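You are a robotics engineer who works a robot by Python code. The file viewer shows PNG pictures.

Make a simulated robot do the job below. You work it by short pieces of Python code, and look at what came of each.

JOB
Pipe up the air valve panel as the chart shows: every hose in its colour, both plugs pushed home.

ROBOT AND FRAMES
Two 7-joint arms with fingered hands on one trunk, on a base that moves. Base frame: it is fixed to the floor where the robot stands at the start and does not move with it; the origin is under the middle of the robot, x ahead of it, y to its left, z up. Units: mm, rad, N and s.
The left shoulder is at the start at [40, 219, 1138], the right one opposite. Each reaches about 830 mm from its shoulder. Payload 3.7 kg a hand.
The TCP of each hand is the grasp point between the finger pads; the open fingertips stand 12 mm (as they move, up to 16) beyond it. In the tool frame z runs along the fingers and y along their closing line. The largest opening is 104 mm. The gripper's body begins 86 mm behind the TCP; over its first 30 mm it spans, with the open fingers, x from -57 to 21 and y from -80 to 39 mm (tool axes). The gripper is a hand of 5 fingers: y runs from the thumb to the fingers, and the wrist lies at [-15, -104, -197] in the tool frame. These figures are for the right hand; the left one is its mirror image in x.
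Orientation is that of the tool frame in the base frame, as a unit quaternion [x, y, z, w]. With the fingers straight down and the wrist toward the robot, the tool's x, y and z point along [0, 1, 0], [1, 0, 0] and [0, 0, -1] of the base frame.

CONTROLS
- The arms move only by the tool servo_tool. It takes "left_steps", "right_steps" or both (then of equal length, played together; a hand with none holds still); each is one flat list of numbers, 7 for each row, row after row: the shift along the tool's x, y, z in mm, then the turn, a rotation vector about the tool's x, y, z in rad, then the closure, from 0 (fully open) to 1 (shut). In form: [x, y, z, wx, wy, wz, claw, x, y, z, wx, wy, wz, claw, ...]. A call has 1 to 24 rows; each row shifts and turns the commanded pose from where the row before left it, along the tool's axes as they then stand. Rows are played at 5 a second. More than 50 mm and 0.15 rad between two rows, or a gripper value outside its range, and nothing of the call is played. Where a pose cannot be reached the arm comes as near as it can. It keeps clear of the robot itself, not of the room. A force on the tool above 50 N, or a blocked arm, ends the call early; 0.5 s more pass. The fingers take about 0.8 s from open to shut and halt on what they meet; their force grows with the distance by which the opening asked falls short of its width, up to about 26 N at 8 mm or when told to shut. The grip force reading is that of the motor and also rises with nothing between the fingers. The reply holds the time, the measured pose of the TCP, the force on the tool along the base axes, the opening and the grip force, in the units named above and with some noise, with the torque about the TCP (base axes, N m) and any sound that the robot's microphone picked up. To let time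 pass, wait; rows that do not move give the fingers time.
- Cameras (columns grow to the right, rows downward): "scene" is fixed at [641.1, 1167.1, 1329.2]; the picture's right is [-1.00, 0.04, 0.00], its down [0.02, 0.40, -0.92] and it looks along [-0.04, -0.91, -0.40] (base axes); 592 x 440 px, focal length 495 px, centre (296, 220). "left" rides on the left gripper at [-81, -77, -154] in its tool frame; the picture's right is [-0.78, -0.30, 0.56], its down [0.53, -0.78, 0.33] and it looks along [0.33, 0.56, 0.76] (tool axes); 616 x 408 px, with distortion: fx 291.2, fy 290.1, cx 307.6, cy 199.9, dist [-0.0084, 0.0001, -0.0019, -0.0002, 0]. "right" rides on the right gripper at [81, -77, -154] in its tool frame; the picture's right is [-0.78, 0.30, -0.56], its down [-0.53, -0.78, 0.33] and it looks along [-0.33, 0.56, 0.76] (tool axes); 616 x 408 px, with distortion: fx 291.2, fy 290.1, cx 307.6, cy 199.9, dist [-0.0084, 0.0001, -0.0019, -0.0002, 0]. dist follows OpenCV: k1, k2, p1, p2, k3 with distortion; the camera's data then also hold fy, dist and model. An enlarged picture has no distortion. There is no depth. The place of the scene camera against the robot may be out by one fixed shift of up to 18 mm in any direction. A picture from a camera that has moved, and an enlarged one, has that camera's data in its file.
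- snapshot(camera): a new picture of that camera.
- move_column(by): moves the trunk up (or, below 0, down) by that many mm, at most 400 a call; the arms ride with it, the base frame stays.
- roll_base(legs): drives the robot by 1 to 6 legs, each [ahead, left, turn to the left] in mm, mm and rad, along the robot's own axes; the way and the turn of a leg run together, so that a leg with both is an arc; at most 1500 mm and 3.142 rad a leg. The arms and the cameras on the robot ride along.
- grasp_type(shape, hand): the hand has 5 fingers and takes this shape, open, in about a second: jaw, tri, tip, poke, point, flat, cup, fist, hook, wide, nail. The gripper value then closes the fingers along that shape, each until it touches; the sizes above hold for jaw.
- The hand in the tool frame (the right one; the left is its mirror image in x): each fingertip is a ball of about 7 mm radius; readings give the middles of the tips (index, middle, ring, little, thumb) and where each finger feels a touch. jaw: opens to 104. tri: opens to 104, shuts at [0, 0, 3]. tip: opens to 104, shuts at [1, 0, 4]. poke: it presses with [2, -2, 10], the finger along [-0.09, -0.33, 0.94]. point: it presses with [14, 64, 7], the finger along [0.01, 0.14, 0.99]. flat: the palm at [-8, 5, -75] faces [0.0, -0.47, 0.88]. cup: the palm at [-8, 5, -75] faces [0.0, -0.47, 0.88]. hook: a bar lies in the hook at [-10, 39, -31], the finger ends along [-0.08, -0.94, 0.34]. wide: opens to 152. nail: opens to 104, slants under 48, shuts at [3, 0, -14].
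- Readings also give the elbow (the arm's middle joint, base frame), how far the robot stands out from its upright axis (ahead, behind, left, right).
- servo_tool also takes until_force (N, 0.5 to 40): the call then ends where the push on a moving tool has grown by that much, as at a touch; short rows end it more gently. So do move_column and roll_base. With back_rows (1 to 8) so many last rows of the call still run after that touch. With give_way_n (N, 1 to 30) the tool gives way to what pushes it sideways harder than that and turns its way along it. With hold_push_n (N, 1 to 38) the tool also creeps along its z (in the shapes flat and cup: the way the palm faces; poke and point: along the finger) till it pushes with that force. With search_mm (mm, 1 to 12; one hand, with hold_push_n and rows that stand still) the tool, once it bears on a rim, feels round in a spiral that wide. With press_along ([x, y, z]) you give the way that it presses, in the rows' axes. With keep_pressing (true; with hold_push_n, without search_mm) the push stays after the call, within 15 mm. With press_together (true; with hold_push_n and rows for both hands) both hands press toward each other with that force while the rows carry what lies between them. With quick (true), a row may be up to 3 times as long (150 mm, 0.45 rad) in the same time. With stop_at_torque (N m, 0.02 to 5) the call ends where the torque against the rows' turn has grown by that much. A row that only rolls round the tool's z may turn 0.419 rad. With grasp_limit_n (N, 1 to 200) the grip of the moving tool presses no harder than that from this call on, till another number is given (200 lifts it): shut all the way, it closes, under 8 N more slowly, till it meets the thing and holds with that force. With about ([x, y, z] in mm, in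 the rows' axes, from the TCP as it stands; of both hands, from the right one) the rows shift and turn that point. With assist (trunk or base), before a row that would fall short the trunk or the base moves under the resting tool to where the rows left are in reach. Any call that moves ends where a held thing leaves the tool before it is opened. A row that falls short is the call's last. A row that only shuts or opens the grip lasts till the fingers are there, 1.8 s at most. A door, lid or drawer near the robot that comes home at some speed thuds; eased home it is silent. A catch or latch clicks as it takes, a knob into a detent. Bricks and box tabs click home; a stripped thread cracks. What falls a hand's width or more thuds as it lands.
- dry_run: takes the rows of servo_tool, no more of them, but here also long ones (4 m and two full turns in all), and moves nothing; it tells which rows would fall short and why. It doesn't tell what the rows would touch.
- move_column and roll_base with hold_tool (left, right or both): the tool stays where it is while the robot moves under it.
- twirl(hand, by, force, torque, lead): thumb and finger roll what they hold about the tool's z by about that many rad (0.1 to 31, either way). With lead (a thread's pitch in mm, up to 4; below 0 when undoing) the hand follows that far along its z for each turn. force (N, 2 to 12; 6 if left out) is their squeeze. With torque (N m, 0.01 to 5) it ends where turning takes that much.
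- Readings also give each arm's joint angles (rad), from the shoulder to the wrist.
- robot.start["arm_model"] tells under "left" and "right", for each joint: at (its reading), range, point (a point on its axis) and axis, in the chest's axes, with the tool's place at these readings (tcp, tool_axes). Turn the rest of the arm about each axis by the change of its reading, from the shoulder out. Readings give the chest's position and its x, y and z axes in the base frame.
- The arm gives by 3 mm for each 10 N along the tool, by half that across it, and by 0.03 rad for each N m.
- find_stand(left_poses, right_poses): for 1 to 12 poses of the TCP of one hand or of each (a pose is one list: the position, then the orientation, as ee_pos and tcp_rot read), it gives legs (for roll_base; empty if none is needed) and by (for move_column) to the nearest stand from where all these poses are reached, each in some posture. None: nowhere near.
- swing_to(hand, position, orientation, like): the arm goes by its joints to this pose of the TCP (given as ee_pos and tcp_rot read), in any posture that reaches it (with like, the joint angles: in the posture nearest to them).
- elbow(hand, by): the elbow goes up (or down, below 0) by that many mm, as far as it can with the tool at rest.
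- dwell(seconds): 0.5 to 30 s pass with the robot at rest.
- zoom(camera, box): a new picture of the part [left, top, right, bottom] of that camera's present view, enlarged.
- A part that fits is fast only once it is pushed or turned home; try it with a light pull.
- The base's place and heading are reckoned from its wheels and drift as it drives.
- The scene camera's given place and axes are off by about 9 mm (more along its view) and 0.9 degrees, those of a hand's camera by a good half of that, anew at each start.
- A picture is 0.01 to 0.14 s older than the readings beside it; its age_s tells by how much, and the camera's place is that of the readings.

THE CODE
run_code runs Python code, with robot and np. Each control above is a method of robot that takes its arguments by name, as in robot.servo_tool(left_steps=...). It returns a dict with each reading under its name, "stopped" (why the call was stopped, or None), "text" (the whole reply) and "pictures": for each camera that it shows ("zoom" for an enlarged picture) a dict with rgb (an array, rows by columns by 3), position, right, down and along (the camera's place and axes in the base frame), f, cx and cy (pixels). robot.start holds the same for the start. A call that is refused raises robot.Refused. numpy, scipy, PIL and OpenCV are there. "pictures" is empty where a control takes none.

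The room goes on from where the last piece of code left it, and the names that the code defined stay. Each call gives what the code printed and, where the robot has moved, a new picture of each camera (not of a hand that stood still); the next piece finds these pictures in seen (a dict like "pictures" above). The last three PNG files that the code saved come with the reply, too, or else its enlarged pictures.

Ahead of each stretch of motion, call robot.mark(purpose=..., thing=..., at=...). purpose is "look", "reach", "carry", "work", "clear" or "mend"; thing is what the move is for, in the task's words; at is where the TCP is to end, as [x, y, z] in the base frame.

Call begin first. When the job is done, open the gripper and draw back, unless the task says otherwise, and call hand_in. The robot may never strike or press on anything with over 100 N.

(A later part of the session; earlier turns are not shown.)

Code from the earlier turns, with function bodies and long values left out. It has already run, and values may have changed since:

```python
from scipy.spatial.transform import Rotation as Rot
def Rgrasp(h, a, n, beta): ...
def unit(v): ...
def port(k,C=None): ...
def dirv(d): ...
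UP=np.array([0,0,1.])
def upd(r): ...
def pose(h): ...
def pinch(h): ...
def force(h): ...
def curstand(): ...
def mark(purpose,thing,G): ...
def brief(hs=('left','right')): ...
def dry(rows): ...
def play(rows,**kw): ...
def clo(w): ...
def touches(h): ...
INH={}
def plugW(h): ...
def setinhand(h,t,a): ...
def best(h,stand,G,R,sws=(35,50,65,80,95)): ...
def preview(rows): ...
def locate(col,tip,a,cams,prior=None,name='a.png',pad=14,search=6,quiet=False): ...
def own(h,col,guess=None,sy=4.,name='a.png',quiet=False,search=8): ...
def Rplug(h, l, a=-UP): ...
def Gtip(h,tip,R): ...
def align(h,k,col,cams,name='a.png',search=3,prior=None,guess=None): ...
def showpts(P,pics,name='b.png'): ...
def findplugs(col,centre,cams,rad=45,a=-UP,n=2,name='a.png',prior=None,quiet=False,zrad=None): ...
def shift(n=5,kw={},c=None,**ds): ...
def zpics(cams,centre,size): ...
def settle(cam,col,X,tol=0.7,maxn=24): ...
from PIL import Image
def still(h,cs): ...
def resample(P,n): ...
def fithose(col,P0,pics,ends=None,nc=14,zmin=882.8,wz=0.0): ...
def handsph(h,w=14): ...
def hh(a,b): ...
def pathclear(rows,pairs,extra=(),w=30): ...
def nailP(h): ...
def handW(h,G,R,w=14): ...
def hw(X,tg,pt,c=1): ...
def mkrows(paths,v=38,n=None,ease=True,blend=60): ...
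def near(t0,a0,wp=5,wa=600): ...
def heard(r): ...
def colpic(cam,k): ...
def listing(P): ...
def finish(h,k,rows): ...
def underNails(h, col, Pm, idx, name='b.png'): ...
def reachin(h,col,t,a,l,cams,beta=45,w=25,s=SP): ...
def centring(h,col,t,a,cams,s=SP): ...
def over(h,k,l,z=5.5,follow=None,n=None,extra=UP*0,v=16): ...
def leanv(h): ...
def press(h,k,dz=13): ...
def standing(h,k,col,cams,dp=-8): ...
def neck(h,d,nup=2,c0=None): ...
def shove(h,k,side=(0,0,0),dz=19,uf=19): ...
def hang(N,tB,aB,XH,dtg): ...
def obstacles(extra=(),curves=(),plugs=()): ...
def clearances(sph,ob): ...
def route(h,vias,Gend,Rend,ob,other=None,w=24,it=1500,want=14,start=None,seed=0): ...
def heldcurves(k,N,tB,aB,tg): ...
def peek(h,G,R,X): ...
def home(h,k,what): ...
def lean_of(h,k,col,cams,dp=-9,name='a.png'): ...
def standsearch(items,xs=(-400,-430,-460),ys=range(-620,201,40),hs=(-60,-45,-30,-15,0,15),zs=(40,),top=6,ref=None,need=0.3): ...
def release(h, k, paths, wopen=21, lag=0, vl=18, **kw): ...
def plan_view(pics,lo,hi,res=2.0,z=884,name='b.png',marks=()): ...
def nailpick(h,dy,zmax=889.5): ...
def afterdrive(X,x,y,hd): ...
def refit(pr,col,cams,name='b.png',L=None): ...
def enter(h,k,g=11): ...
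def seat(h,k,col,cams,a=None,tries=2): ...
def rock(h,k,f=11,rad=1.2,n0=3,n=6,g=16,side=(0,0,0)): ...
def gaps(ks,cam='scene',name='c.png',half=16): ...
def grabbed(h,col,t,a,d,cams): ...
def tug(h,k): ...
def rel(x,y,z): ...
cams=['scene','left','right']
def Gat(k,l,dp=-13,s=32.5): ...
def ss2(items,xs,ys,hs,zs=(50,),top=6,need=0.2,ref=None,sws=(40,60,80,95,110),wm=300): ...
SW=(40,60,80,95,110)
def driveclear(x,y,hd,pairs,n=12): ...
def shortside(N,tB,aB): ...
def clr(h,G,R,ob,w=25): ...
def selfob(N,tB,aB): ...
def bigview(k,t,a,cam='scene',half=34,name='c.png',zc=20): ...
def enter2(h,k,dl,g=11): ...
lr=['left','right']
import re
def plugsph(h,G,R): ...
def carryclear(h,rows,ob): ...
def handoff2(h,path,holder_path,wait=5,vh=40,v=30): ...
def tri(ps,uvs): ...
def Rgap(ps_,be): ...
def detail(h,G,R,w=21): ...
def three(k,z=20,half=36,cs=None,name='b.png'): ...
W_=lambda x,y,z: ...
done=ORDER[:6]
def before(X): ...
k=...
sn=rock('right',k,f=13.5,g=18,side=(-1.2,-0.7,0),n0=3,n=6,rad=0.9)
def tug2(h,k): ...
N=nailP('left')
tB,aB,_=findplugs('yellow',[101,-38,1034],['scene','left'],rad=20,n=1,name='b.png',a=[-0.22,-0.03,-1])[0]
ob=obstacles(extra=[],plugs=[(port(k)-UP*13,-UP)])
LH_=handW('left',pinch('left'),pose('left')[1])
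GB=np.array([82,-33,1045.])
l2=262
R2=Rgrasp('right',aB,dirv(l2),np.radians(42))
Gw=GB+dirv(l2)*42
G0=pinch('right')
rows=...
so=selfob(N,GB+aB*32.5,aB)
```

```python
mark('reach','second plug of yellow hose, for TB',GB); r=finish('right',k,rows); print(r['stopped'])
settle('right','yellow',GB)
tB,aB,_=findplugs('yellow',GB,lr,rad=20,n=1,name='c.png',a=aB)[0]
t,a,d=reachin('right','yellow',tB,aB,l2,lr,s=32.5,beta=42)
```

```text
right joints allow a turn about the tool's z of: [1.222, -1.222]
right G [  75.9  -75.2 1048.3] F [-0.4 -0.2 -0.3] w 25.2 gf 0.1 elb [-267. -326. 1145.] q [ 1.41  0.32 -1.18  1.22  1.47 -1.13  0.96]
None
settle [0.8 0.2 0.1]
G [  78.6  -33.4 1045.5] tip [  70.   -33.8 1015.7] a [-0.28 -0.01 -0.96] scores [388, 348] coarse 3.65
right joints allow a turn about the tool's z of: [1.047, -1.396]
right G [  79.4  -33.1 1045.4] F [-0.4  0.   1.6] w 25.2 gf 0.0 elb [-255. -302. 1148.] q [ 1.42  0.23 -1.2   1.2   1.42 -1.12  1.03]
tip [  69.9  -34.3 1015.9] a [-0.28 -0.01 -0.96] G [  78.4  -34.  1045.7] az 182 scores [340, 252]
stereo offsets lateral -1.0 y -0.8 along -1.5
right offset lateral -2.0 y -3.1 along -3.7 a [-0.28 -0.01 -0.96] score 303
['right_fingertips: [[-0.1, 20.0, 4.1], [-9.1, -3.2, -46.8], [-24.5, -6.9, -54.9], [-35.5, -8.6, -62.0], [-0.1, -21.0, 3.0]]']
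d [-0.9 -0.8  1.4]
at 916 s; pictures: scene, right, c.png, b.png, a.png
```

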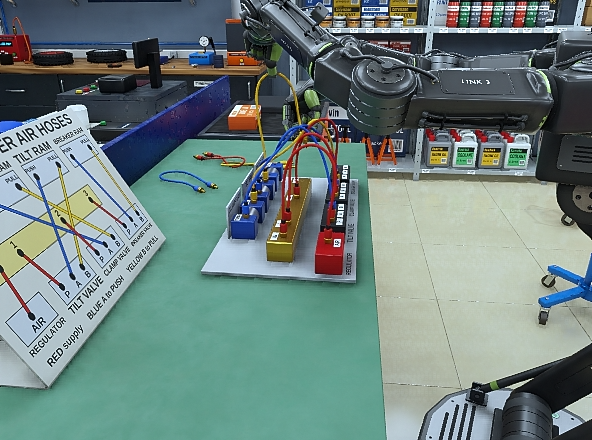

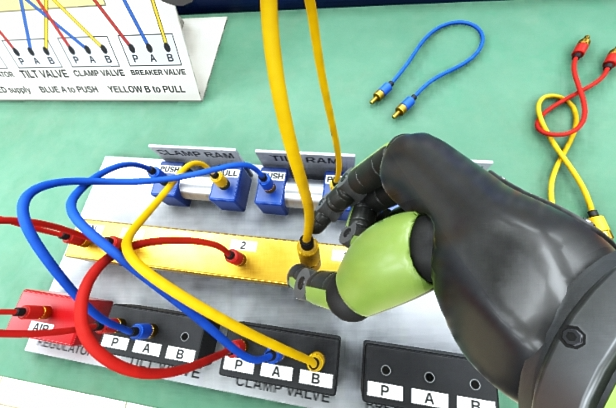

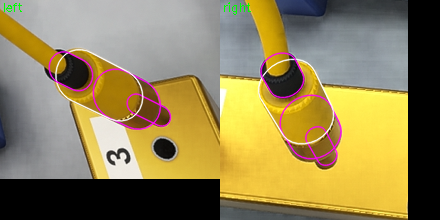

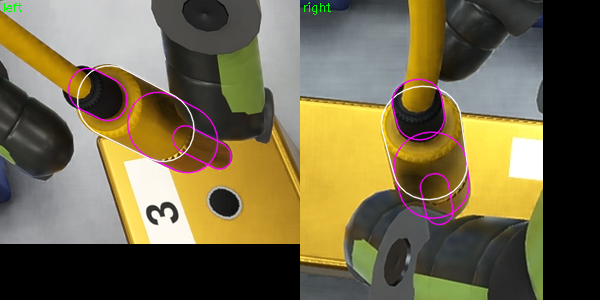

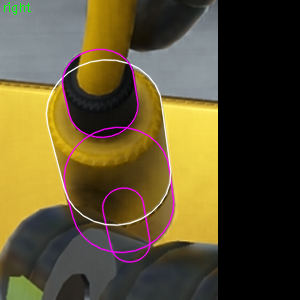

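```python
ok=grabbed('right','yellow',t,a,np.array([-0.9,-0.3,0.8]),lr); print(ok)
t,a=plugW('right'); own('right','yellow',(t,a),search=0,sy=1.0)
Image.fromarray(zpics(['left'],pinch('right'),60)[0]['rgb']).save('c.png')
```

```text
right joints allow a turn about the tool's z of: [1.047, -1.396]
right G [  78.9  -34.  1046.2] F [-0.7 -0.7  0.6] w 13.8 gf 4.4 elb [-251. -305. 1149.] q [ 1.42  0.24 -1.2   1.21  1.42 -1.13  1.04]
['right_fingertips: [[1.0, 12.9, 4.1], [-7.6, -3.7, -56.2], [-24.7, -5.5, -63.1], [-36.3, -5.9, -69.3], [0.2, -12.8, 2.4]]', 'right_touch: [[0.2, 7.0, 2.5], -, -, -, [-1.3, -7.0, 1.2]]']
tip [  70.1  -35.6 1015.3] a [-0.32 -0.02 -0.95] G [  80.   -35.  1044.7] az 184 scores [344, 151]
right in hand: tip [-22.4   0.2  26.6] a [-0.68 -0.04  0.73] beta 42.8 s 32.1 axis off [-0.6  1.6 -0.5]
True
right offset lateral -1.5 y 0.1 along -0.7 a [-0.27 -0.03 -0.96] score 221
at 918 s; pictures: scene, right, b.png, a.png, c.png
```

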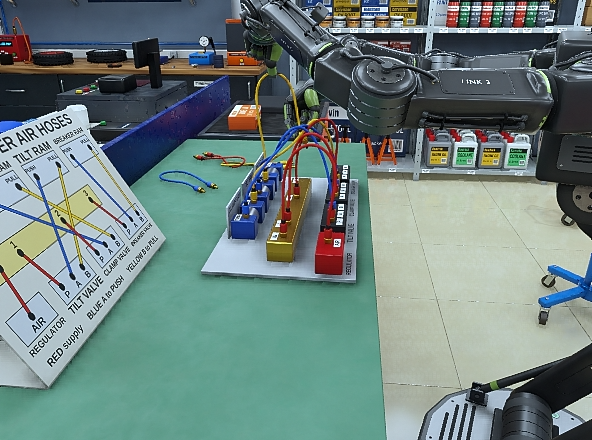

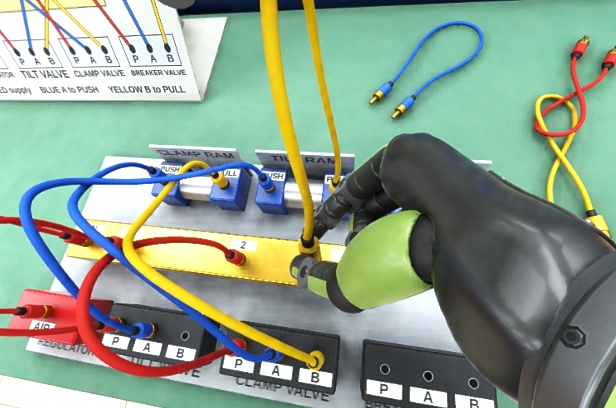

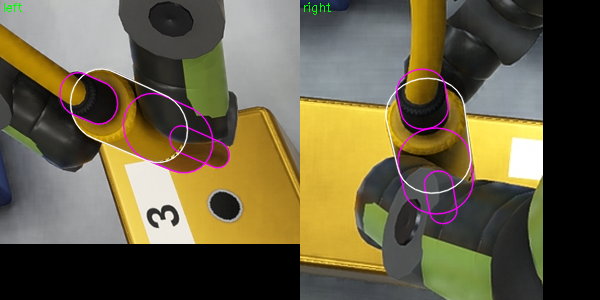

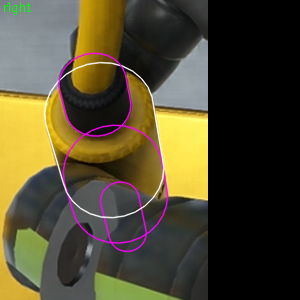

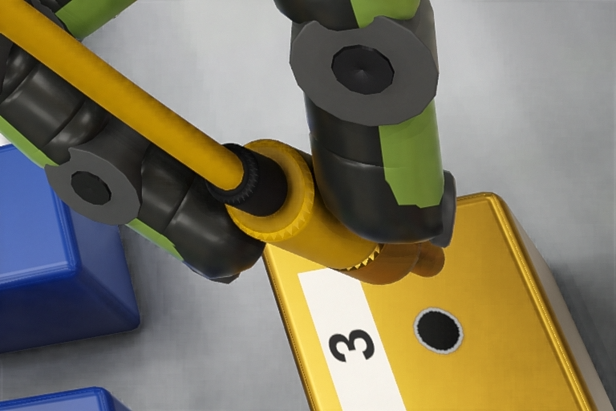

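```python
r=play(still('right',[1,1,1]),grasp_limit_n=14); brief(['right']); print(touches('right'))
t,a=plugW('right'); t,a=locate('yellow',t,a,lr,search=0,name='b.png',prior=near(t,a,1,300)); setinhand('right',t,a)
k='TB'; lean=204; Rr=Rplug('right',lean); Gr=Gtip('right',port(k)+UP*6,Rr); obs_=obstacles(extra=[])
path=[([60,-36,1098],Rplug('right',254),1),([8,-18,1128],Rplug('right',238),1),([-30,40,1102],Rplug('right',218),1),([-26,92,1035],Rplug('right',206),1),(Gr+[-6,0,22],Rr,1),(Gr,Rr,1)]
rr=mkrows({'right':path},v=32)['right']; print(len(rr),dry({'right':rr}),carryclear('right',rr,obs_))
HR=[handW('right',G,R) for G,R in preview({'right':rr})['right'][-8:]]; res=[]
for x in (-160,-130,-100,-70):
  for y in (220,260,300,340):
    for z in (1000,1040,1080):
      for tg in (20,35,50,65):
        for pt in (25,40,55):
            G_,R_,_=hw([x,y,z],tg,pt); s=peek('left',G_,R_,port(k)+UP*15); v=[float(q) for q in re.findall(r'-?\d+\.?\d*',s)]
            if not (0.2<v[3]<0.8 and abs(v[4])<0.45 and 17<v[1]<33): continue
            c=clr('left',G_,R_,obs_); hc=min(hh(handW('left',G_,R_),h_) for h_ in HR)
            if min(c)<35 or hc<45: continue
            m=best('left',curstand(),G_,R_,(30,50,70))[0]
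            if m>0.3: res.append((-round(v[0]-v[2]/30),(x,y,z),tg,pt,s,c[0],hc,float(m)))
res.sort(); [print(r_) for r_ in res[:8]]
```

```text
right joints allow a turn about the tool's z of: [1.047, -1.396]
right G [  78.9  -34.  1046.2] F [-0.2  0.3  0.1] w 13.5 gf 6.0 elb [-251. -305. 1149.] q [ 1.42  0.24 -1.2   1.21  1.42 -1.13  1.04]
['right_fingertips: [[1.0, 11.5, 3.0], [-8.0, -2.6, -58.1], [-24.6, -5.1, -65.3], [-37.4, -5.1, -70.2], [-0.5, -12.4, 4.1]]', 'right_touch: [[0.2, 6.3, 2.9], -, -, -, [-1.6, -7.0, 1.5]]']
tip [  71.4  -36.3 1014.3] a [-0.27 -0.04 -0.96] G [  79.6  -35.2 1044.1] az 187 scores [296, 197]
right in hand: tip [-23.2   1.8  26.7] a [-0.68  0.01  0.73] beta 43.2 s 32.8 axis off [-0.7  1.4 -0.7]
17 every row is in reach ('hand', array([12, 16, 33]), 'plug', array([17, 23,  5]), [41, 39, 39, 38, 34, 25, 23, 25, 30, 24, 17, 12, 13, 16, 17, 15, 15])
(-116, (-130, 340, 1080), 35, 55, 'az 131 el 19 dist 460 u 0.41 v 0.18', 130, 147, 0.32)
(-116, (-100, 260, 1080), 20, 55, 'az 129 el 23 dist 394 u 0.26 v 0.36', 72, 77, 0.35)
(-115, (-70, 300, 1040), 35, 40, 'az 128 el 23 dist 386 u 0.34 v -0.02', 46, 114, 0.32)
(-115, (-70, 300, 1080), 35, 55, 'az 128 el 22 dist 395 u 0.50 v 0.21', 60, 114, 0.34)
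(-114, (-100, 340, 1040), 35, 40, 'az 128 el 21 dist 432 u 0.32 v -0.06', 91, 151, 0.36)
(-113, (-130, 300, 1080), 20, 55, 'az 128 el 20 dist 441 u 0.23 v 0.32', 115, 107, 0.38)
(-113, (-100, 340, 1080), 35, 40, 'az 128 el 25 dist 448 u 0.37 v 0.01', 99, 143, 0.33)
(-113, (-100, 340, 1080), 35, 55, 'az 128 el 20 dist 442 u 0.48 v 0.17', 106, 155, 0.38)
at 918 s; pictures: scene, b.png
```

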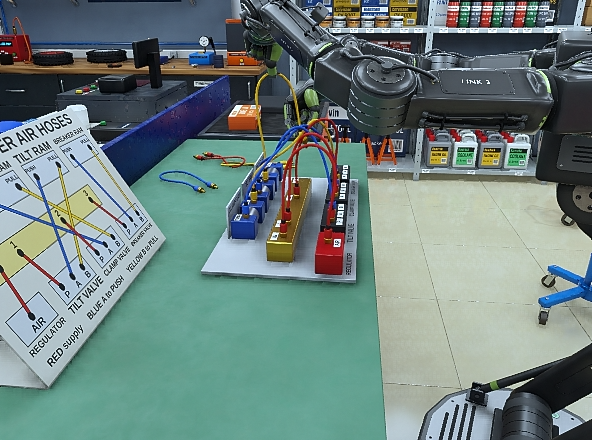

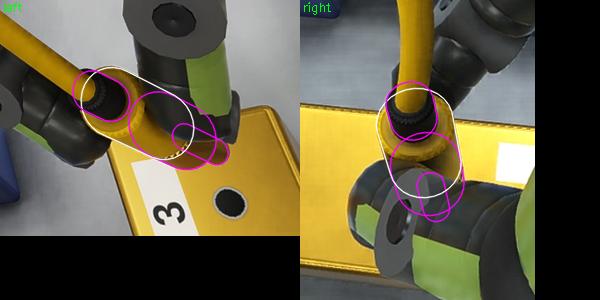

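```python
R=pose('right')[1]; e=unit(np.cross(R[:,1],a)); rows=np.array([[0,0,0,0,0,0,c_] for c_ in (clo(16),clo(19),clo(19),clo(15),clo(10),1,1)],float); rows[1,:3]=R.T@(-e*1.0+R[:,1]*0.8)
mark('mend','second plug of yellow hose',pinch('right')-e); r=play({'right':rows},grasp_limit_n=12); brief(['right']); print(touches('right'))
t,a=locate('yellow',t,a,lr,search=2,name='b.png',prior=near(t,a,0.5,300)); setinhand('right',t,a)
```

```text
right joints allow a turn about the tool's z of: [1.047, -1.396]
right G [  78.4  -35.  1046.4] F [-1.6  0.2  0.1] w 12.2 gf 12.0 elb [-251. -305. 1149.] q [ 1.42  0.24 -1.2   1.21  1.42 -1.13  1.03]
['right_fingertips: [[1.9, 12.1, 2.6], [-8.9, -3.3, -56.4], [-25.4, -6.2, -63.0], [-35.7, -8.3, -68.9], [0.3, -10.9, 2.1]]', 'right_touch: [[2.4, 7.6, 4.0], -, -, -, [1.0, -6.1, 3.9]]']
tip [  72.3  -33.  1016.4] a [-0.27  0.01 -0.96] G [  80.8  -33.2 1046.2] az 179 scores [382, 144]
right in hand: tip [-18.4   2.1  27.9] a [-0.66  0.    0.76] beta 41.0 s 30.5 axis off [1.6 2.1 1.4]
at 921 s; pictures: scene, b.png
```

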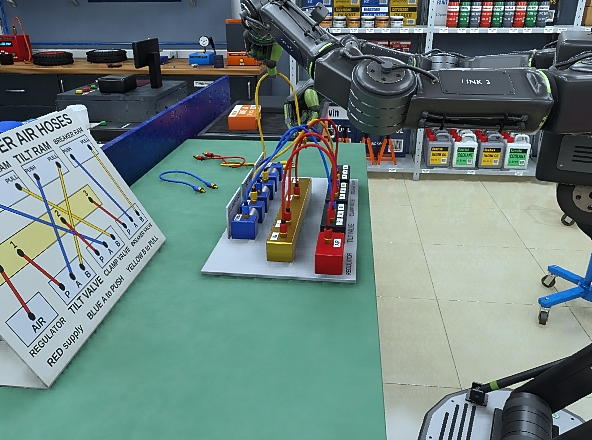

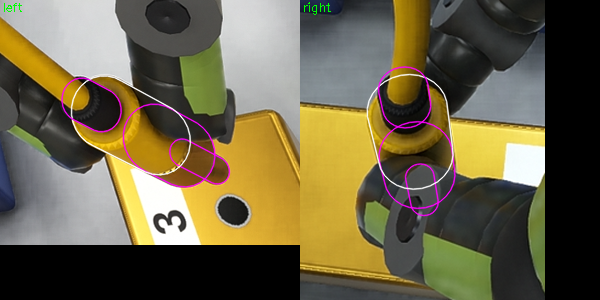

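```python
rows=np.array([[0,0,0,0,0,0,c_] for c_ in (clo(16),clo(19),clo(19),clo(15),clo(12),clo(9),1,1)],float); rows[1,:3]=R.T@(e*0.55-a*0.8-R[:,1]*0.3)
r=play({'right':rows},grasp_limit_n=12); brief(['right']); print(touches('right'))
t,a=locate('yellow',t,a,lr,search=2,name='b.png',prior=near(t,a,0.5,300)); setinhand('right',t,a)
```

```text
right joints allow a turn about the tool's z of: [1.047, -1.396]
right G [  78.2  -34.  1046.7] F [ 0.5 -0.5  0.2] w 13.7 gf 8.8 elb [-251. -306. 1148.] q [ 1.42  0.24 -1.2   1.21  1.42 -1.13  1.03]
['right_fingertips: [[1.3, 12.6, 3.5], [-8.4, -2.8, -56.8], [-25.1, -5.7, -65.3], [-35.8, -6.2, -69.5], [-0.5, -12.0, 2.2]]', 'right_touch: [[-0.6, 6.3, 2.1], -, -, -, [0.0, -5.9, 1.1]]']
tip [  71.   -35.6 1016.8] a [-0.31 -0.01 -0.95] G [  80.7  -35.4 1046.2] az 181 scores [336, 120]
right in hand: tip [-21.3   1.5  25.6] a [-0.67 -0.04  0.74] beta 42.0 s 30.7 axis off [-0.8  2.7 -0.6]
at 923 s; pictures: scene, b.png
```

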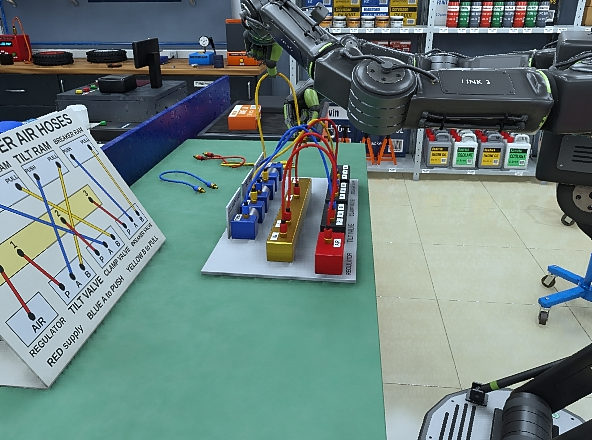

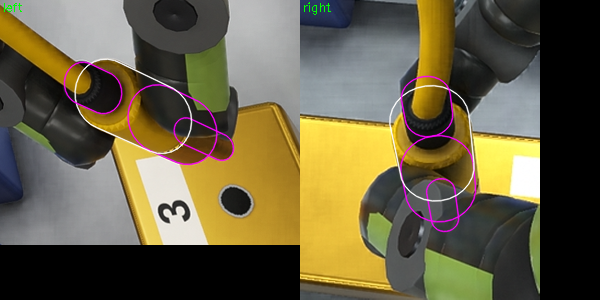

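```python
Rr=Rplug('right',lean); Gr=Gtip('right',port(k)+UP*6.5,Rr)
path=[([60,-36,1098],Rplug('right',254),1),([8,-18,1128],Rplug('right',238),1),([-30,40,1102],Rplug('right',218),1),([-26,94,1035],Rplug('right',206),1),(Gr+[-6,0,22],Rr,1),(Gr,Rr,1)]
LP=hw([-92,275,1080],27,50,clo(20)); print(peek('left',*LP[:2],port(k)+UP*15),best('left',curstand(),*LP[:2],(30,50,70)))
rows=handoff2('right',path,[hw([138,-20,1220],12,24,clo(32)),hw([40,170,1205],20,32,clo(26)),hw([-65,262,1140],25,44,clo(20)),LP],wait=6,vh=40,v=31)
pc=pathclear(rows,done,w=16)
if rows is not None and pc['hands'][0]>25 and pc['left'][1][1][0][0]>20:
    mark('carry','second plug of yellow hose to TB',Gr); r=play(rows,grasp_limit_n=12); print(r['stopped']); brief(); print(touches('right'))
    g=plugW('right'); t,a=align('right',k,'yellow',cams,search=5,guess=g,prior=near(*g,wp=0.1,wa=40)); setinhand('right',t,a); three(k)
```

```text
az 130 el 24 dist 400 u 0.32 v 0.25 (0.3, 30)
24 every row is in reach {'left': [('plug', ((118, 'AIR'), 15)), ('hose', ((63, 'AIR'), 11)), ('panel', (139, 15))], 'right': [('plug', ((11, 'TA'), 23)), ('hose', ((11, 'CP'), 18)), ('panel', (31, 23))], 'hands': (67, 0)}
None
left joints allow a turn about the tool's z of: [2.793, -0.698] | right joints allow a turn about the tool's z of: [0.698, -5.411]
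left G [ -84.3  264.1 1069. ] F [-0.4  0.7 -0.3] w 20.5 gf 0.0 elb [-447.  568. 1128.] q [ 1.9   2.16 -2.01  2.22  2.84 -0.67 -1.53]
right G [  0.  103.3 968.6] F [-0.1 -0.2  0. ] w 12.5 gf 12.1 elb [-223. -154. 1105.] q [ 1.29 -0.23 -1.61  1.57  0.36 -1.85  2.69]
['right_fingertips: [[0.6, 10.7, 2.9], [-7.9, -1.8, -58.4], [-25.9, -4.3, -64.3], [-36.9, -5.1, -71.0], [-0.1, -11.0, 2.2]]', 'right_touch: [[0.3, 7.3, 2.3], -, -, -, [-0.6, -6.0, 0.6]]']
right ports 5 offset [0.2  1.07] spread [0.33 0.29]
['left ring 8.7 [-2.4  2.1]'] tip-port [-8.03 -0.69  6.72] a [-0.13 -0.06 -0.99] scores [147, 176, 163]
right in hand: tip [-27.8   0.5  19.9] a [-0.77 -0.05  0.64] beta 50.1 s 31.8 axis off [-3.4  2.  -4. ]
at 931 s; pictures: scene, right, left, z.png, a.png, b.png
```

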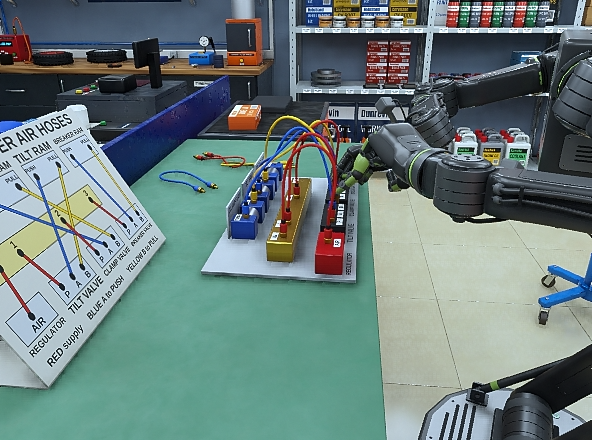

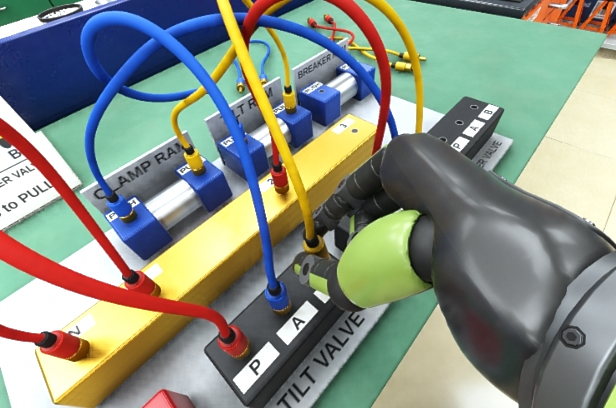

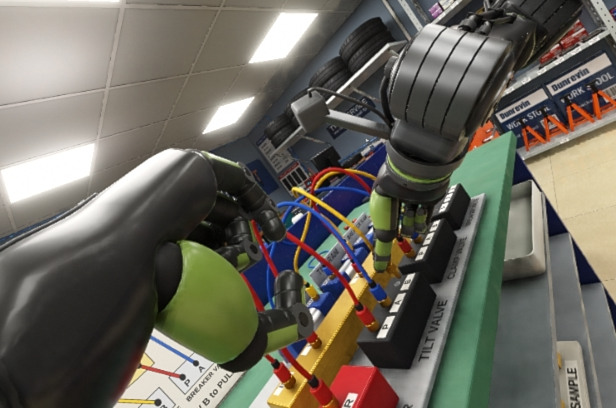

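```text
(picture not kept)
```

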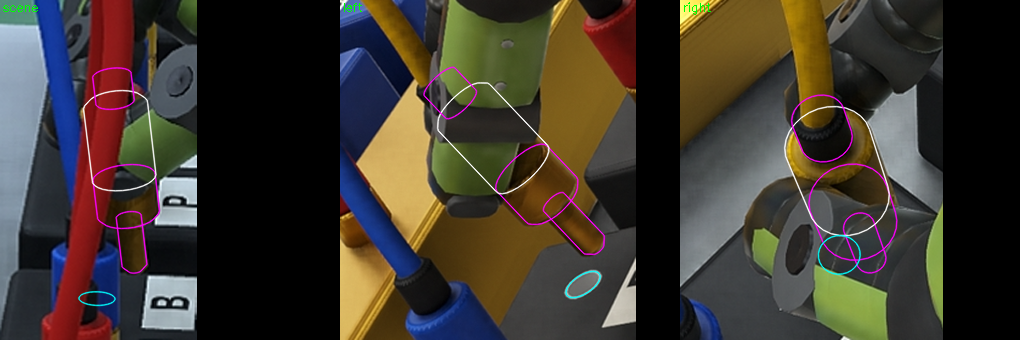

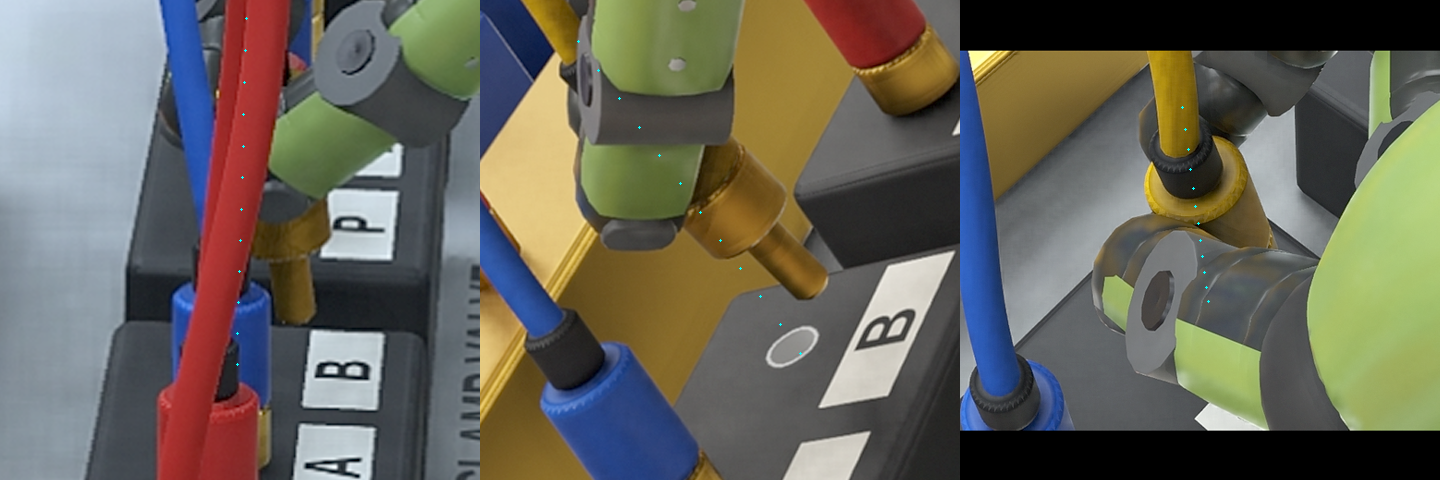

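```python
t=port(k)+[-8.4,-0.7,6.7]; a=unit([-0.145,-0.05,-1]); setinhand('right',t,a)
R=Rot.from_rotvec(np.cross(a,-UP)).as_matrix()@pose('right')[1]; G=Gtip('right',port(k)+UP*4,R); print(detail('right',G-UP*17,R,14))
r=play(mkrows({'right':[(G,R,1)]},n=3)); print(r['stopped']); brief(['right']); print(touches('right'))
g=plugW('right'); t,a=align('right',k,'yellow',cams,search=2,guess=g,prior=near(*g,wp=0.2,wa=40)); setinhand('right',t,a); three(k)
```

```text
right in hand: tip [-28.1   0.3  19.7] a [-0.77 -0.06  0.64] beta 50.5 s 31.9 axis off [-3.5  2.2 -4.1]
{'plug': (9, 'TA'), 'panel': 12}
None
right joints allow a turn about the tool's z of: [0.698, -3.491]
right G [  2.  101.1 967.5] F [ 0.1 -1.2  0.1] w 13.3 gf 11.7 elb [-232. -166. 1074.] q [ 1.2  -0.2  -1.63  1.62  0.13 -1.83  2.74]
['right_fingertips: [[0.6, 10.7, 2.9], [-7.9, -1.8, -58.4], [-25.9, -4.3, -64.3], [-36.9, -5.1, -71.0], [-0.3, -10.2, 1.7]]', 'right_touch: [[0.3, 6.8, 1.1], -, -, -, [-1.6, -5.1, 1.0]]']
right ports 5 offset [-1.19  0.6 ] spread [0.34 0.26]
['left ring 9.1 [-2.6  2.2]'] tip-port [-4.39  0.23  5.74] a [-0.12 -0.01 -0.99] scores [132, 45, 42]
right in hand: tip [-28.   -1.9  17.5] a [-0.83 -0.09  0.54] beta 57.0 s 31.2 axis off [-2.   0.9 -2.9]
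at 935 s; pictures: scene, right, z.png, a.png, b.png
```

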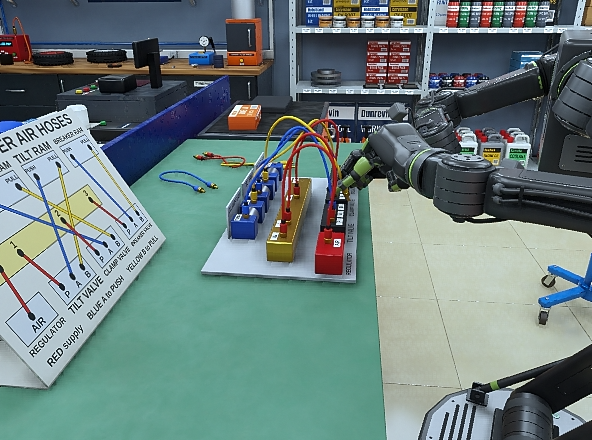

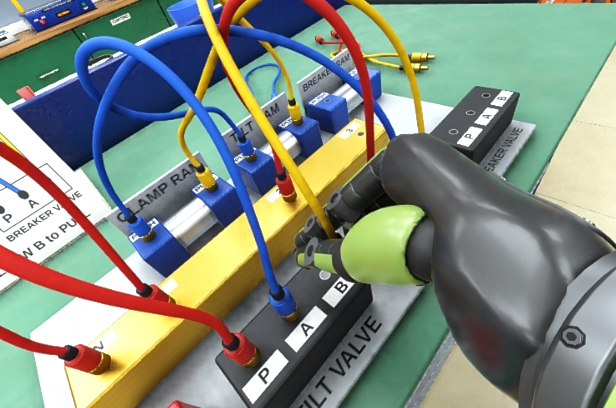

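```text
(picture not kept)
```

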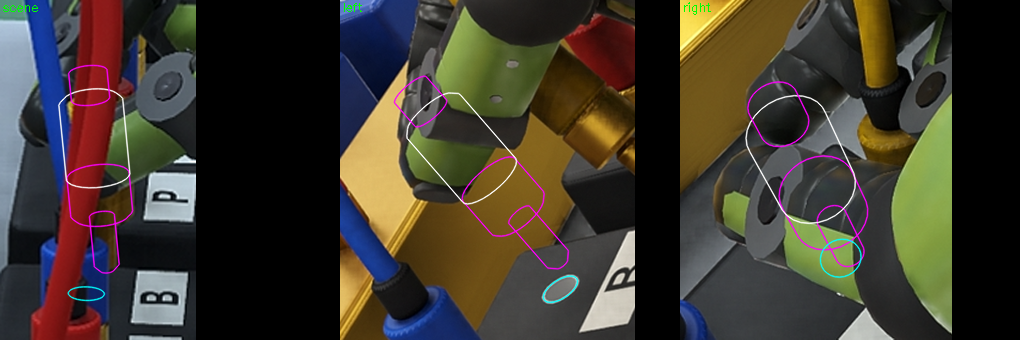

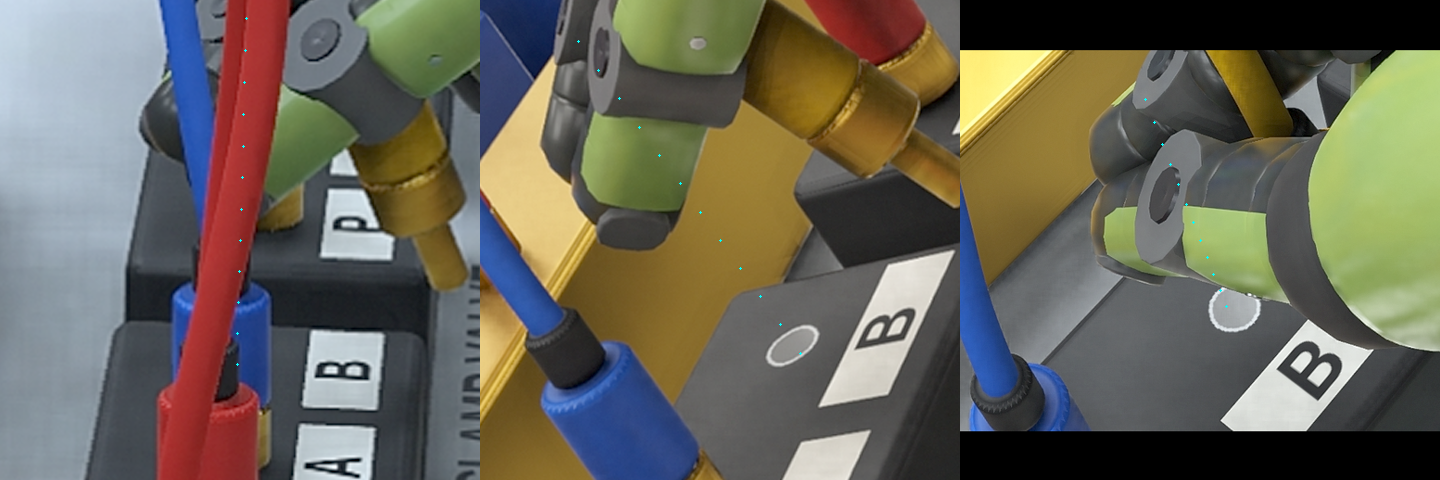

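```python
INH.pop('right',None); mark('mend','second plug of yellow hose',pinch('right'))
r=play(still('right',[clo(14),clo(25),clo(25),clo(25)])); print(r['stopped']); brief(['right']); print(touches('right'))
t,a=locate('yellow',[-33,88,940],[-0.36,-0.1,-0.93],['scene','left'],search=10,name='a.png'); three(k,35,70)
```

```text
None
right joints allow a turn about the tool's z of: [0.698, -3.491]
right G [  1.9 101.4 967.3] F [-0.2  0.8  0.2] w 23.4 gf 0.0 elb [-232. -166. 1074.] q [ 1.2  -0.2  -1.63  1.62  0.13 -1.83  2.74]
['right_fingertips: [[-0.7, 19.6, 3.9], [-7.8, -2.8, -48.6], [-25.3, -7.0, -56.3], [-36.4, -9.2, -62.2], [-0.1, -19.9, 2.7]]']
tip [-22.6  83.8 937.6] a [-0.38  0.13 -0.92] G [-10.7  79.9 966. ] az 162 scores [139, 298]
at 937 s; pictures: scene, right, a.png, b.png
```

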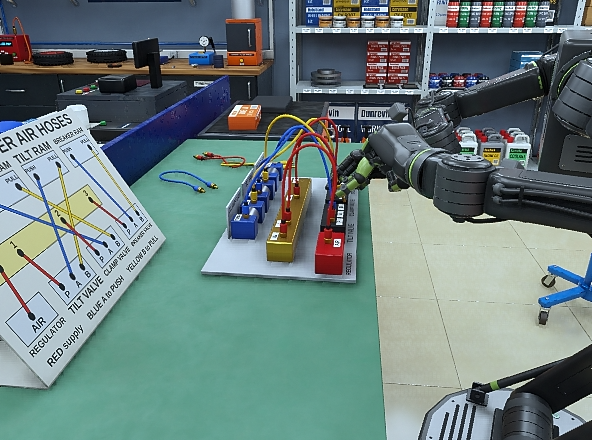

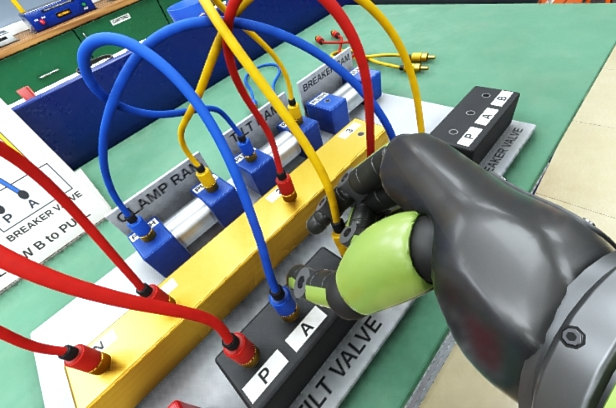

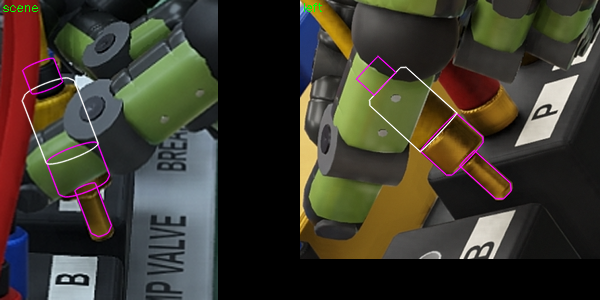

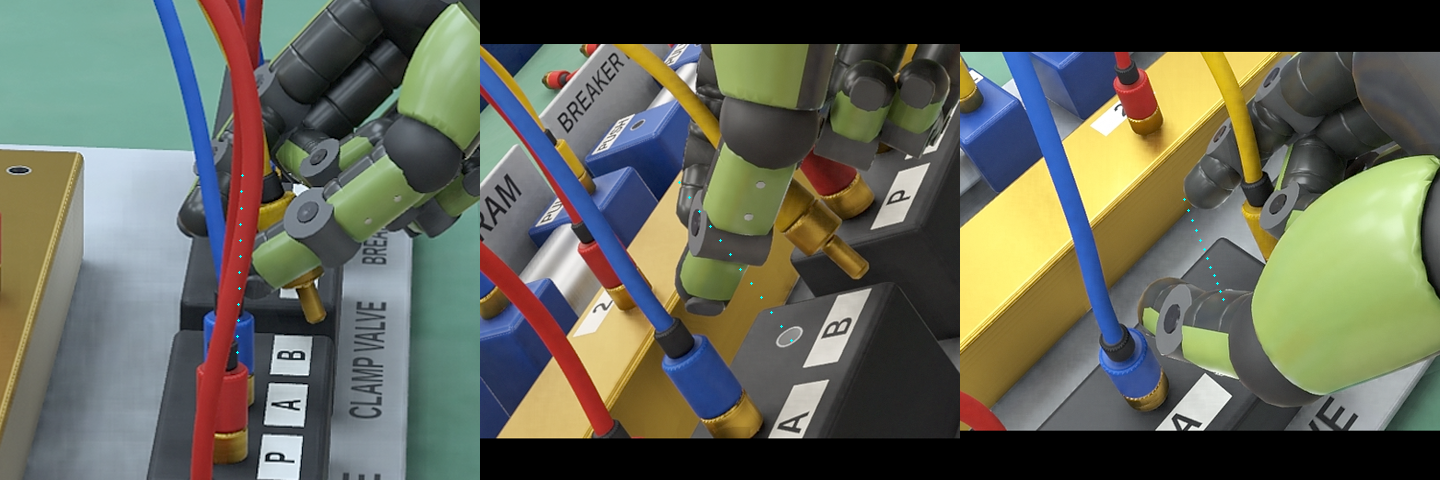

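```python
t,a=locate('yellow',t,a,cams,search=2,name='a.png',prior=near(t,a,0.2,100))
P_,R=pose('right'); print('plug in tool: G',(R.T@(t-a*32.5-P_)).round(1),'a',(R.T@a).round(2))
s=handW('right',pinch('right'),R,24); pl=np.array([t-a*x for x in range(14,47,3)]); D=np.linalg.norm(s[:,None,:3]-pl,axis=2)-s[:,3:]-6.8; idx=np.argsort(D.min(1))[:5]; print([(int(i),handsph('right',24)[i,:3].round().tolist(),round(D.min(1)[i],1)) for i in idx])
Gp=t-a*32.5
for l in (185,195,204,212):
    for be in (35,45):
        R_=Rgrasp('right',a,dirv(l),np.radians(be)); print(l,be,R_[:,2].round(2),detail('right',Gp,R_,22),best('right',curstand(),Gp,R_,SW))
P0=np.array([port('Tpull')+UP*33,[160,-35,1030],[130,-10,1095],[85,30,1115],[45,60,1095],[15,72,1030],t-a*46])
pics=zpics(cams,[80,30,1040],260); Pt=fithose('yellow',resample(P0,34)[0],pics,(P0[0],P0[-1]),nc=10); showpts(Pt,pics); listing(Pt)
```

```text
tip [-22.5  83.7 937.5] a [-0.38  0.13 -0.92] G [-10.7  79.7 965.9] az 161 scores [136, 307, 124]
plug in tool: G [-13.6  14.4 -11.8] a [-0.88 -0.33  0.35]
[(2, [2.0, 27.0, -14.0], np.float64(-4.2)), (1, [1.0, 22.0, -6.0], np.float64(-3.0)), (3, [3.0, 31.0, -24.0], np.float64(1.4)), (0, [0.0, 16.0, 2.0], np.float64(4.1)), (4, [4.0, 36.0, -34.0], np.float64(10.4))]
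185 35 [ 0.22  0.19 -0.96] {'CP': (1, 6, 1040), 'plug': (0, 'CP'), 'panel': 28} (0.02, 95)
185 45 [ 0.38  0.19 -0.9 ] {'CP': (9, 4, 997), 'plug': (3, 'CP'), 'panel': 28} (0.07, 95)
195 35 [ 0.2   0.29 -0.94] {'CP': (-4, 5, 1019), 'plug': (-6, 'CP'), 'panel': 27} (0.13, 95)
195 45 [ 0.36  0.32 -0.88] {'CP': (2, 4, 992), 'plug': (-3, 'CP'), 'panel': 27} (0.18, 80)
204 35 [ 0.17  0.37 -0.91] {'CP': (-9, 4, 992), 'CA': (11, 6, 1030), 'plug': (-8, 'CP'), 'panel': 26} (0.22, 95)
204 45 [ 0.33  0.42 -0.85] {'CP': (-4, 4, 992), 'plug': (-8, 'CP'), 'panel': 26} (0.28, 80)
212 35 [ 0.14  0.44 -0.89] {'CP': (-7, 5, 1008), 'CA': (4, 6, 1030), 'plug': (-7, 'CP'), 'panel': 26} (0.29, 95)
212 45 [ 0.28  0.5  -0.82] {'CP': (-9, 4, 986), 'CA': (12, 5, 1007), 'plug': (-10, 'CP'), 'panel': 26} (0.36, 80)
length 380
0:(168,-39,965)239 1:(167,-41,976)221 2:(166,-41,987)121 3:(165,-39,998)102 4:(164,-35,1009)100 5:(163,-30,1020)102 6:(162,-25,1030)109 7:(160,-20,1040)120 8:(157,-16,1050)137 9:(153,-13,1061)149 10:(148,-10,1070)150 11:(141,-6,1079)143 12:(135,-1,1087)136 13:(128,7,1093)131 14:(121,15,1097)129 15:(115,23,1100)129 16:(107,32,1103)130 17:(100,41,1104)133 18:(92,49,1104)138 19:(83,56,1102)144 20:(74,62,1099)151 21:(64,67,1094)156 22:(55,70,1088)162 23:(47,72,1081)168 24:(39,74,1072)173 25:(32,74,1063)177 26:(26,74,1054)180 27:(19,74,1044)181 28:(14,74,1034)180 29:(9,74,1024)178 30:(4,74,1013)174 31:(0,75,1002)166 32:(-3,76,991)151 33:(-5,78,980)140
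at 937 s; pictures: a.png, b.png
```

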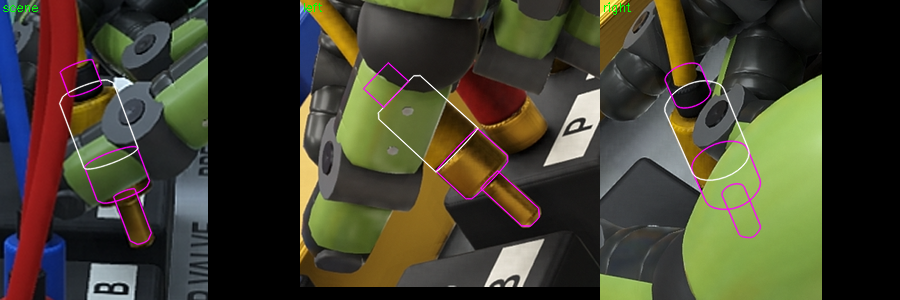

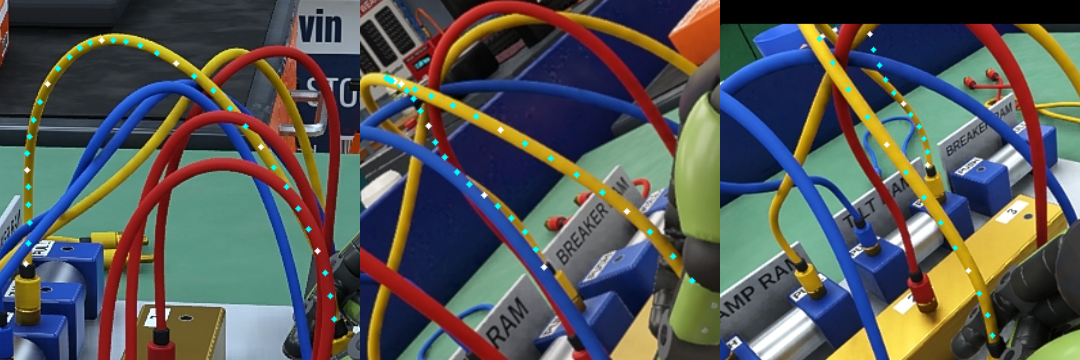

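```python
R_=Rgrasp('right',a,dirv(199),np.radians(47)); e=unit(np.cross(R_[:,1],a)); G_=t-a*32.5-R_[:,1]*5.0+e*0.8
rows=mkrows({'right':[(G_,R_,clo(23))]},n=6); print(G_.round(1),dry(rows),best('right',curstand(),G_,R_,SW))
for G,R in preview(rows)['right']:
    s=handW('right',G,R,23); D=np.linalg.norm(s[:,None,:3]-pl,axis=2)-s[:,3:]-6.8; print(detail('right',G,R,23),int(D.min(1).argmin()),round(D.min(),1))
```

```text
[-11.   84.4 968.3] every row is in reach (0.22, 80)
{'plug': (9, 'TA'), 'panel': 30} 2 -4.4
{'CP': (11, 4, 997), 'plug': (8, 'CP'), 'panel': 30} 1 -5.3
{'CP': (7, 4, 992), 'plug': (4, 'CP'), 'panel': 29} 1 -4.5
{'CP': (4, 4, 992), 'plug': (2, 'CP'), 'panel': 28} 0 -5.0
{'CP': (3, 4, 992), 'plug': (-1, 'CP'), 'panel': 28} 0 -4.0
{'CP': (2, 4, 992), 'plug': (-2, 'CP'), 'panel': 28} 0 -3.2
at 937 s; pictures: scene
```

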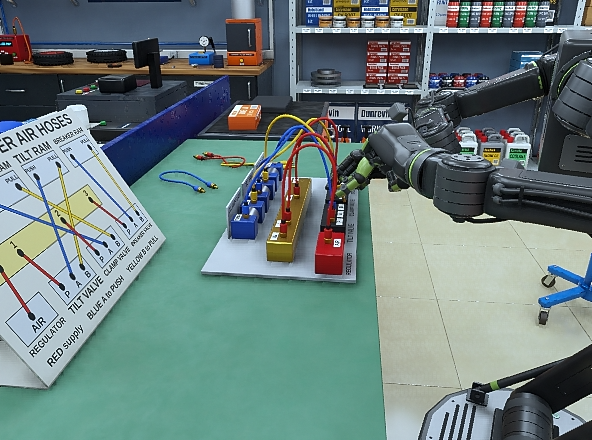

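```python
mark('mend','second plug of yellow hose',G_); r=play(rows); print(r['stopped']); brief(['right']); print(touches('right'))
upd(robot.dwell(seconds=1.0))
t,a,d=centring('right','yellow',t,a,cams,s=32.5); three(k,35,50,name='c.png')
```

```text
None
right joints allow a turn about the tool's z of: [0.698, -6.109]
right G [ -7.7  84.3 968.7] F [ 0.8 -1.2  0.2] w 23.2 gf 0.1 elb [-223. -176. 1112.] q [ 1.31 -0.18 -1.41  1.51  0.7  -1.85  2.65]
['right_fingertips: [[-0.7, 19.6, 3.9], [-7.8, -2.8, -48.6], [-25.3, -7.0, -56.3], [-36.4, -9.2, -62.2], [-0.1, -19.9, 2.7]]']
tip [-31.   71.8 940. ] a [-0.47  0.05 -0.88] G [-16.3  70.2 967.2] az 174 scores [217, 444, 320]
stereo offsets lateral -11.9 y 10.6 along 3.1
right offset lateral -11.5 y 11.3 along 5.4 a [-0.46  0.05 -0.89] score 325
['right_fingertips: [[-0.7, 19.6, 3.9], [-7.8, -2.8, -48.6], [-25.3, -7.0, -56.3], [-36.4, -9.2, -62.2], [-0.1, -19.9, 2.7]]']
d [ -8.1 -10.3   1. ]
at 940 s; pictures: scene, right, b.png, a.png, c.png
```

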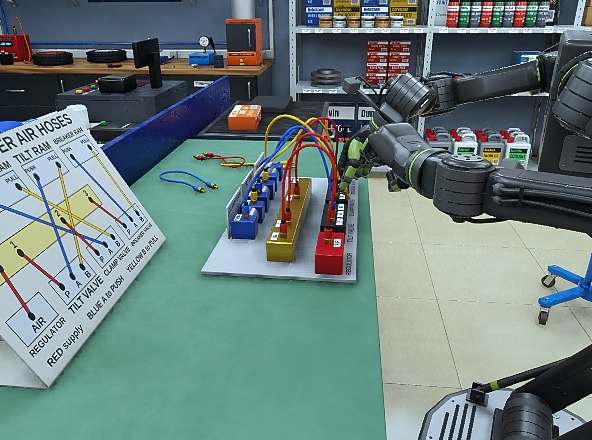

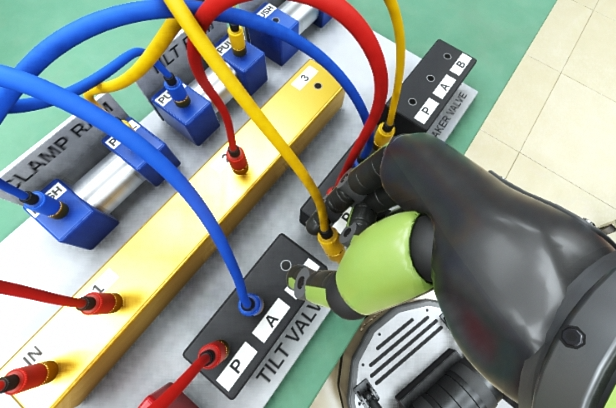

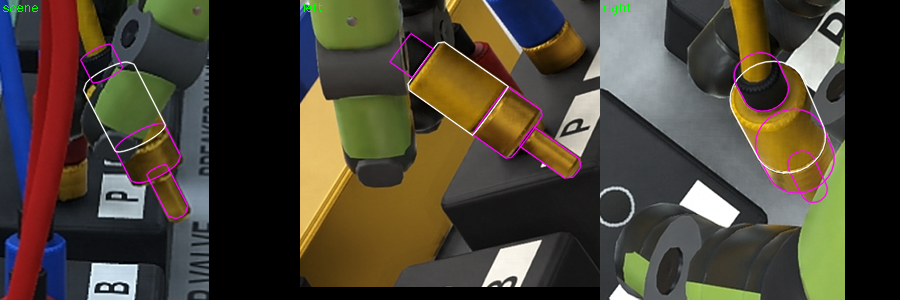

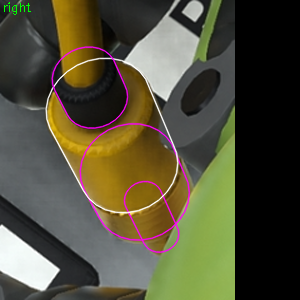

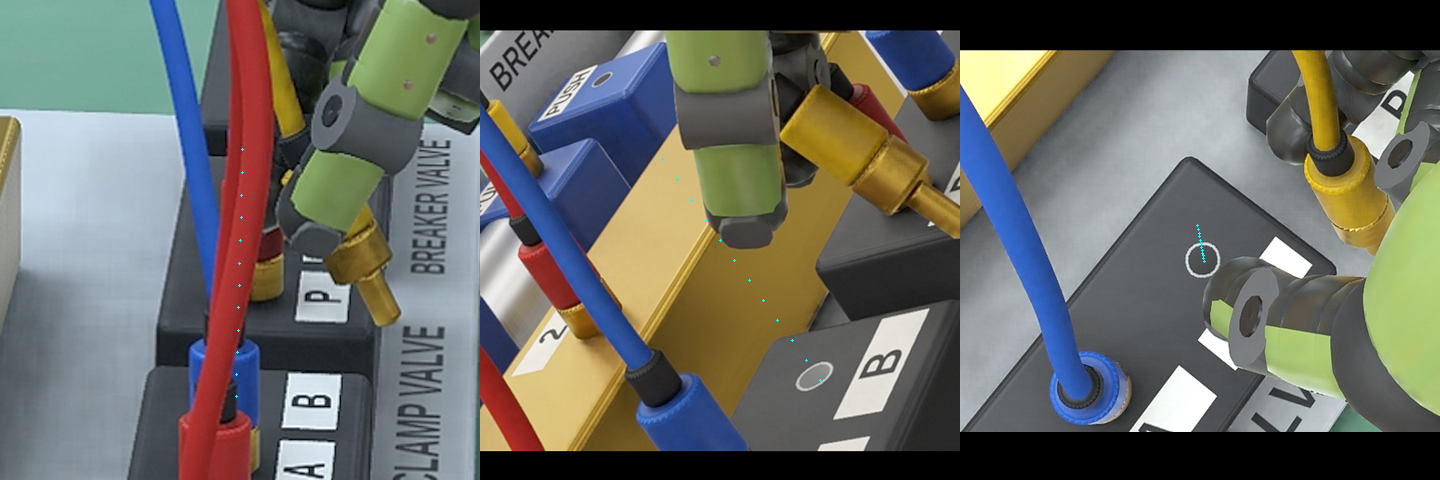

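```python
G0=pinch('right'); R0=pose('right')[1]; R1=Rgrasp('right',a,dirv(192),np.radians(50)); y1=R1[:,1]
ball=G0+R0[:,1]*19.7; G1=ball-y1*13.3
path=[(G1+a*3,R1,clo(11.5)),(G1+a*11,R1,clo(11.5)),(G1+a*3,R1,clo(11.5))]
r1=mkrows({'right':path[:1]},n=3,ease=False)['right']; r2=np.zeros((4,7)); r2[:2,:3]=R1.T@a*4.5; r2[2:,:3]=-R1.T@a*4.5; r2[:,6]=clo(11.5)
rows={'right':np.r_[r1,r2]}; print(G1.round(1),dry(rows),[detail('right',p[0],R1,17) for p in path[:2]],best('right',curstand(),G1,R1,SW))
```

```text
[ -4.3  79.1 966. ] every row is in reach [{'CP': (0, 4, 992), 'plug': (-4, 'CP'), 'panel': 25}, {'CP': (4, 4, 986), 'plug': (-2, 'CP'), 'panel': 18}] (0.11, 80)
at 940 s; pictures: scene
```

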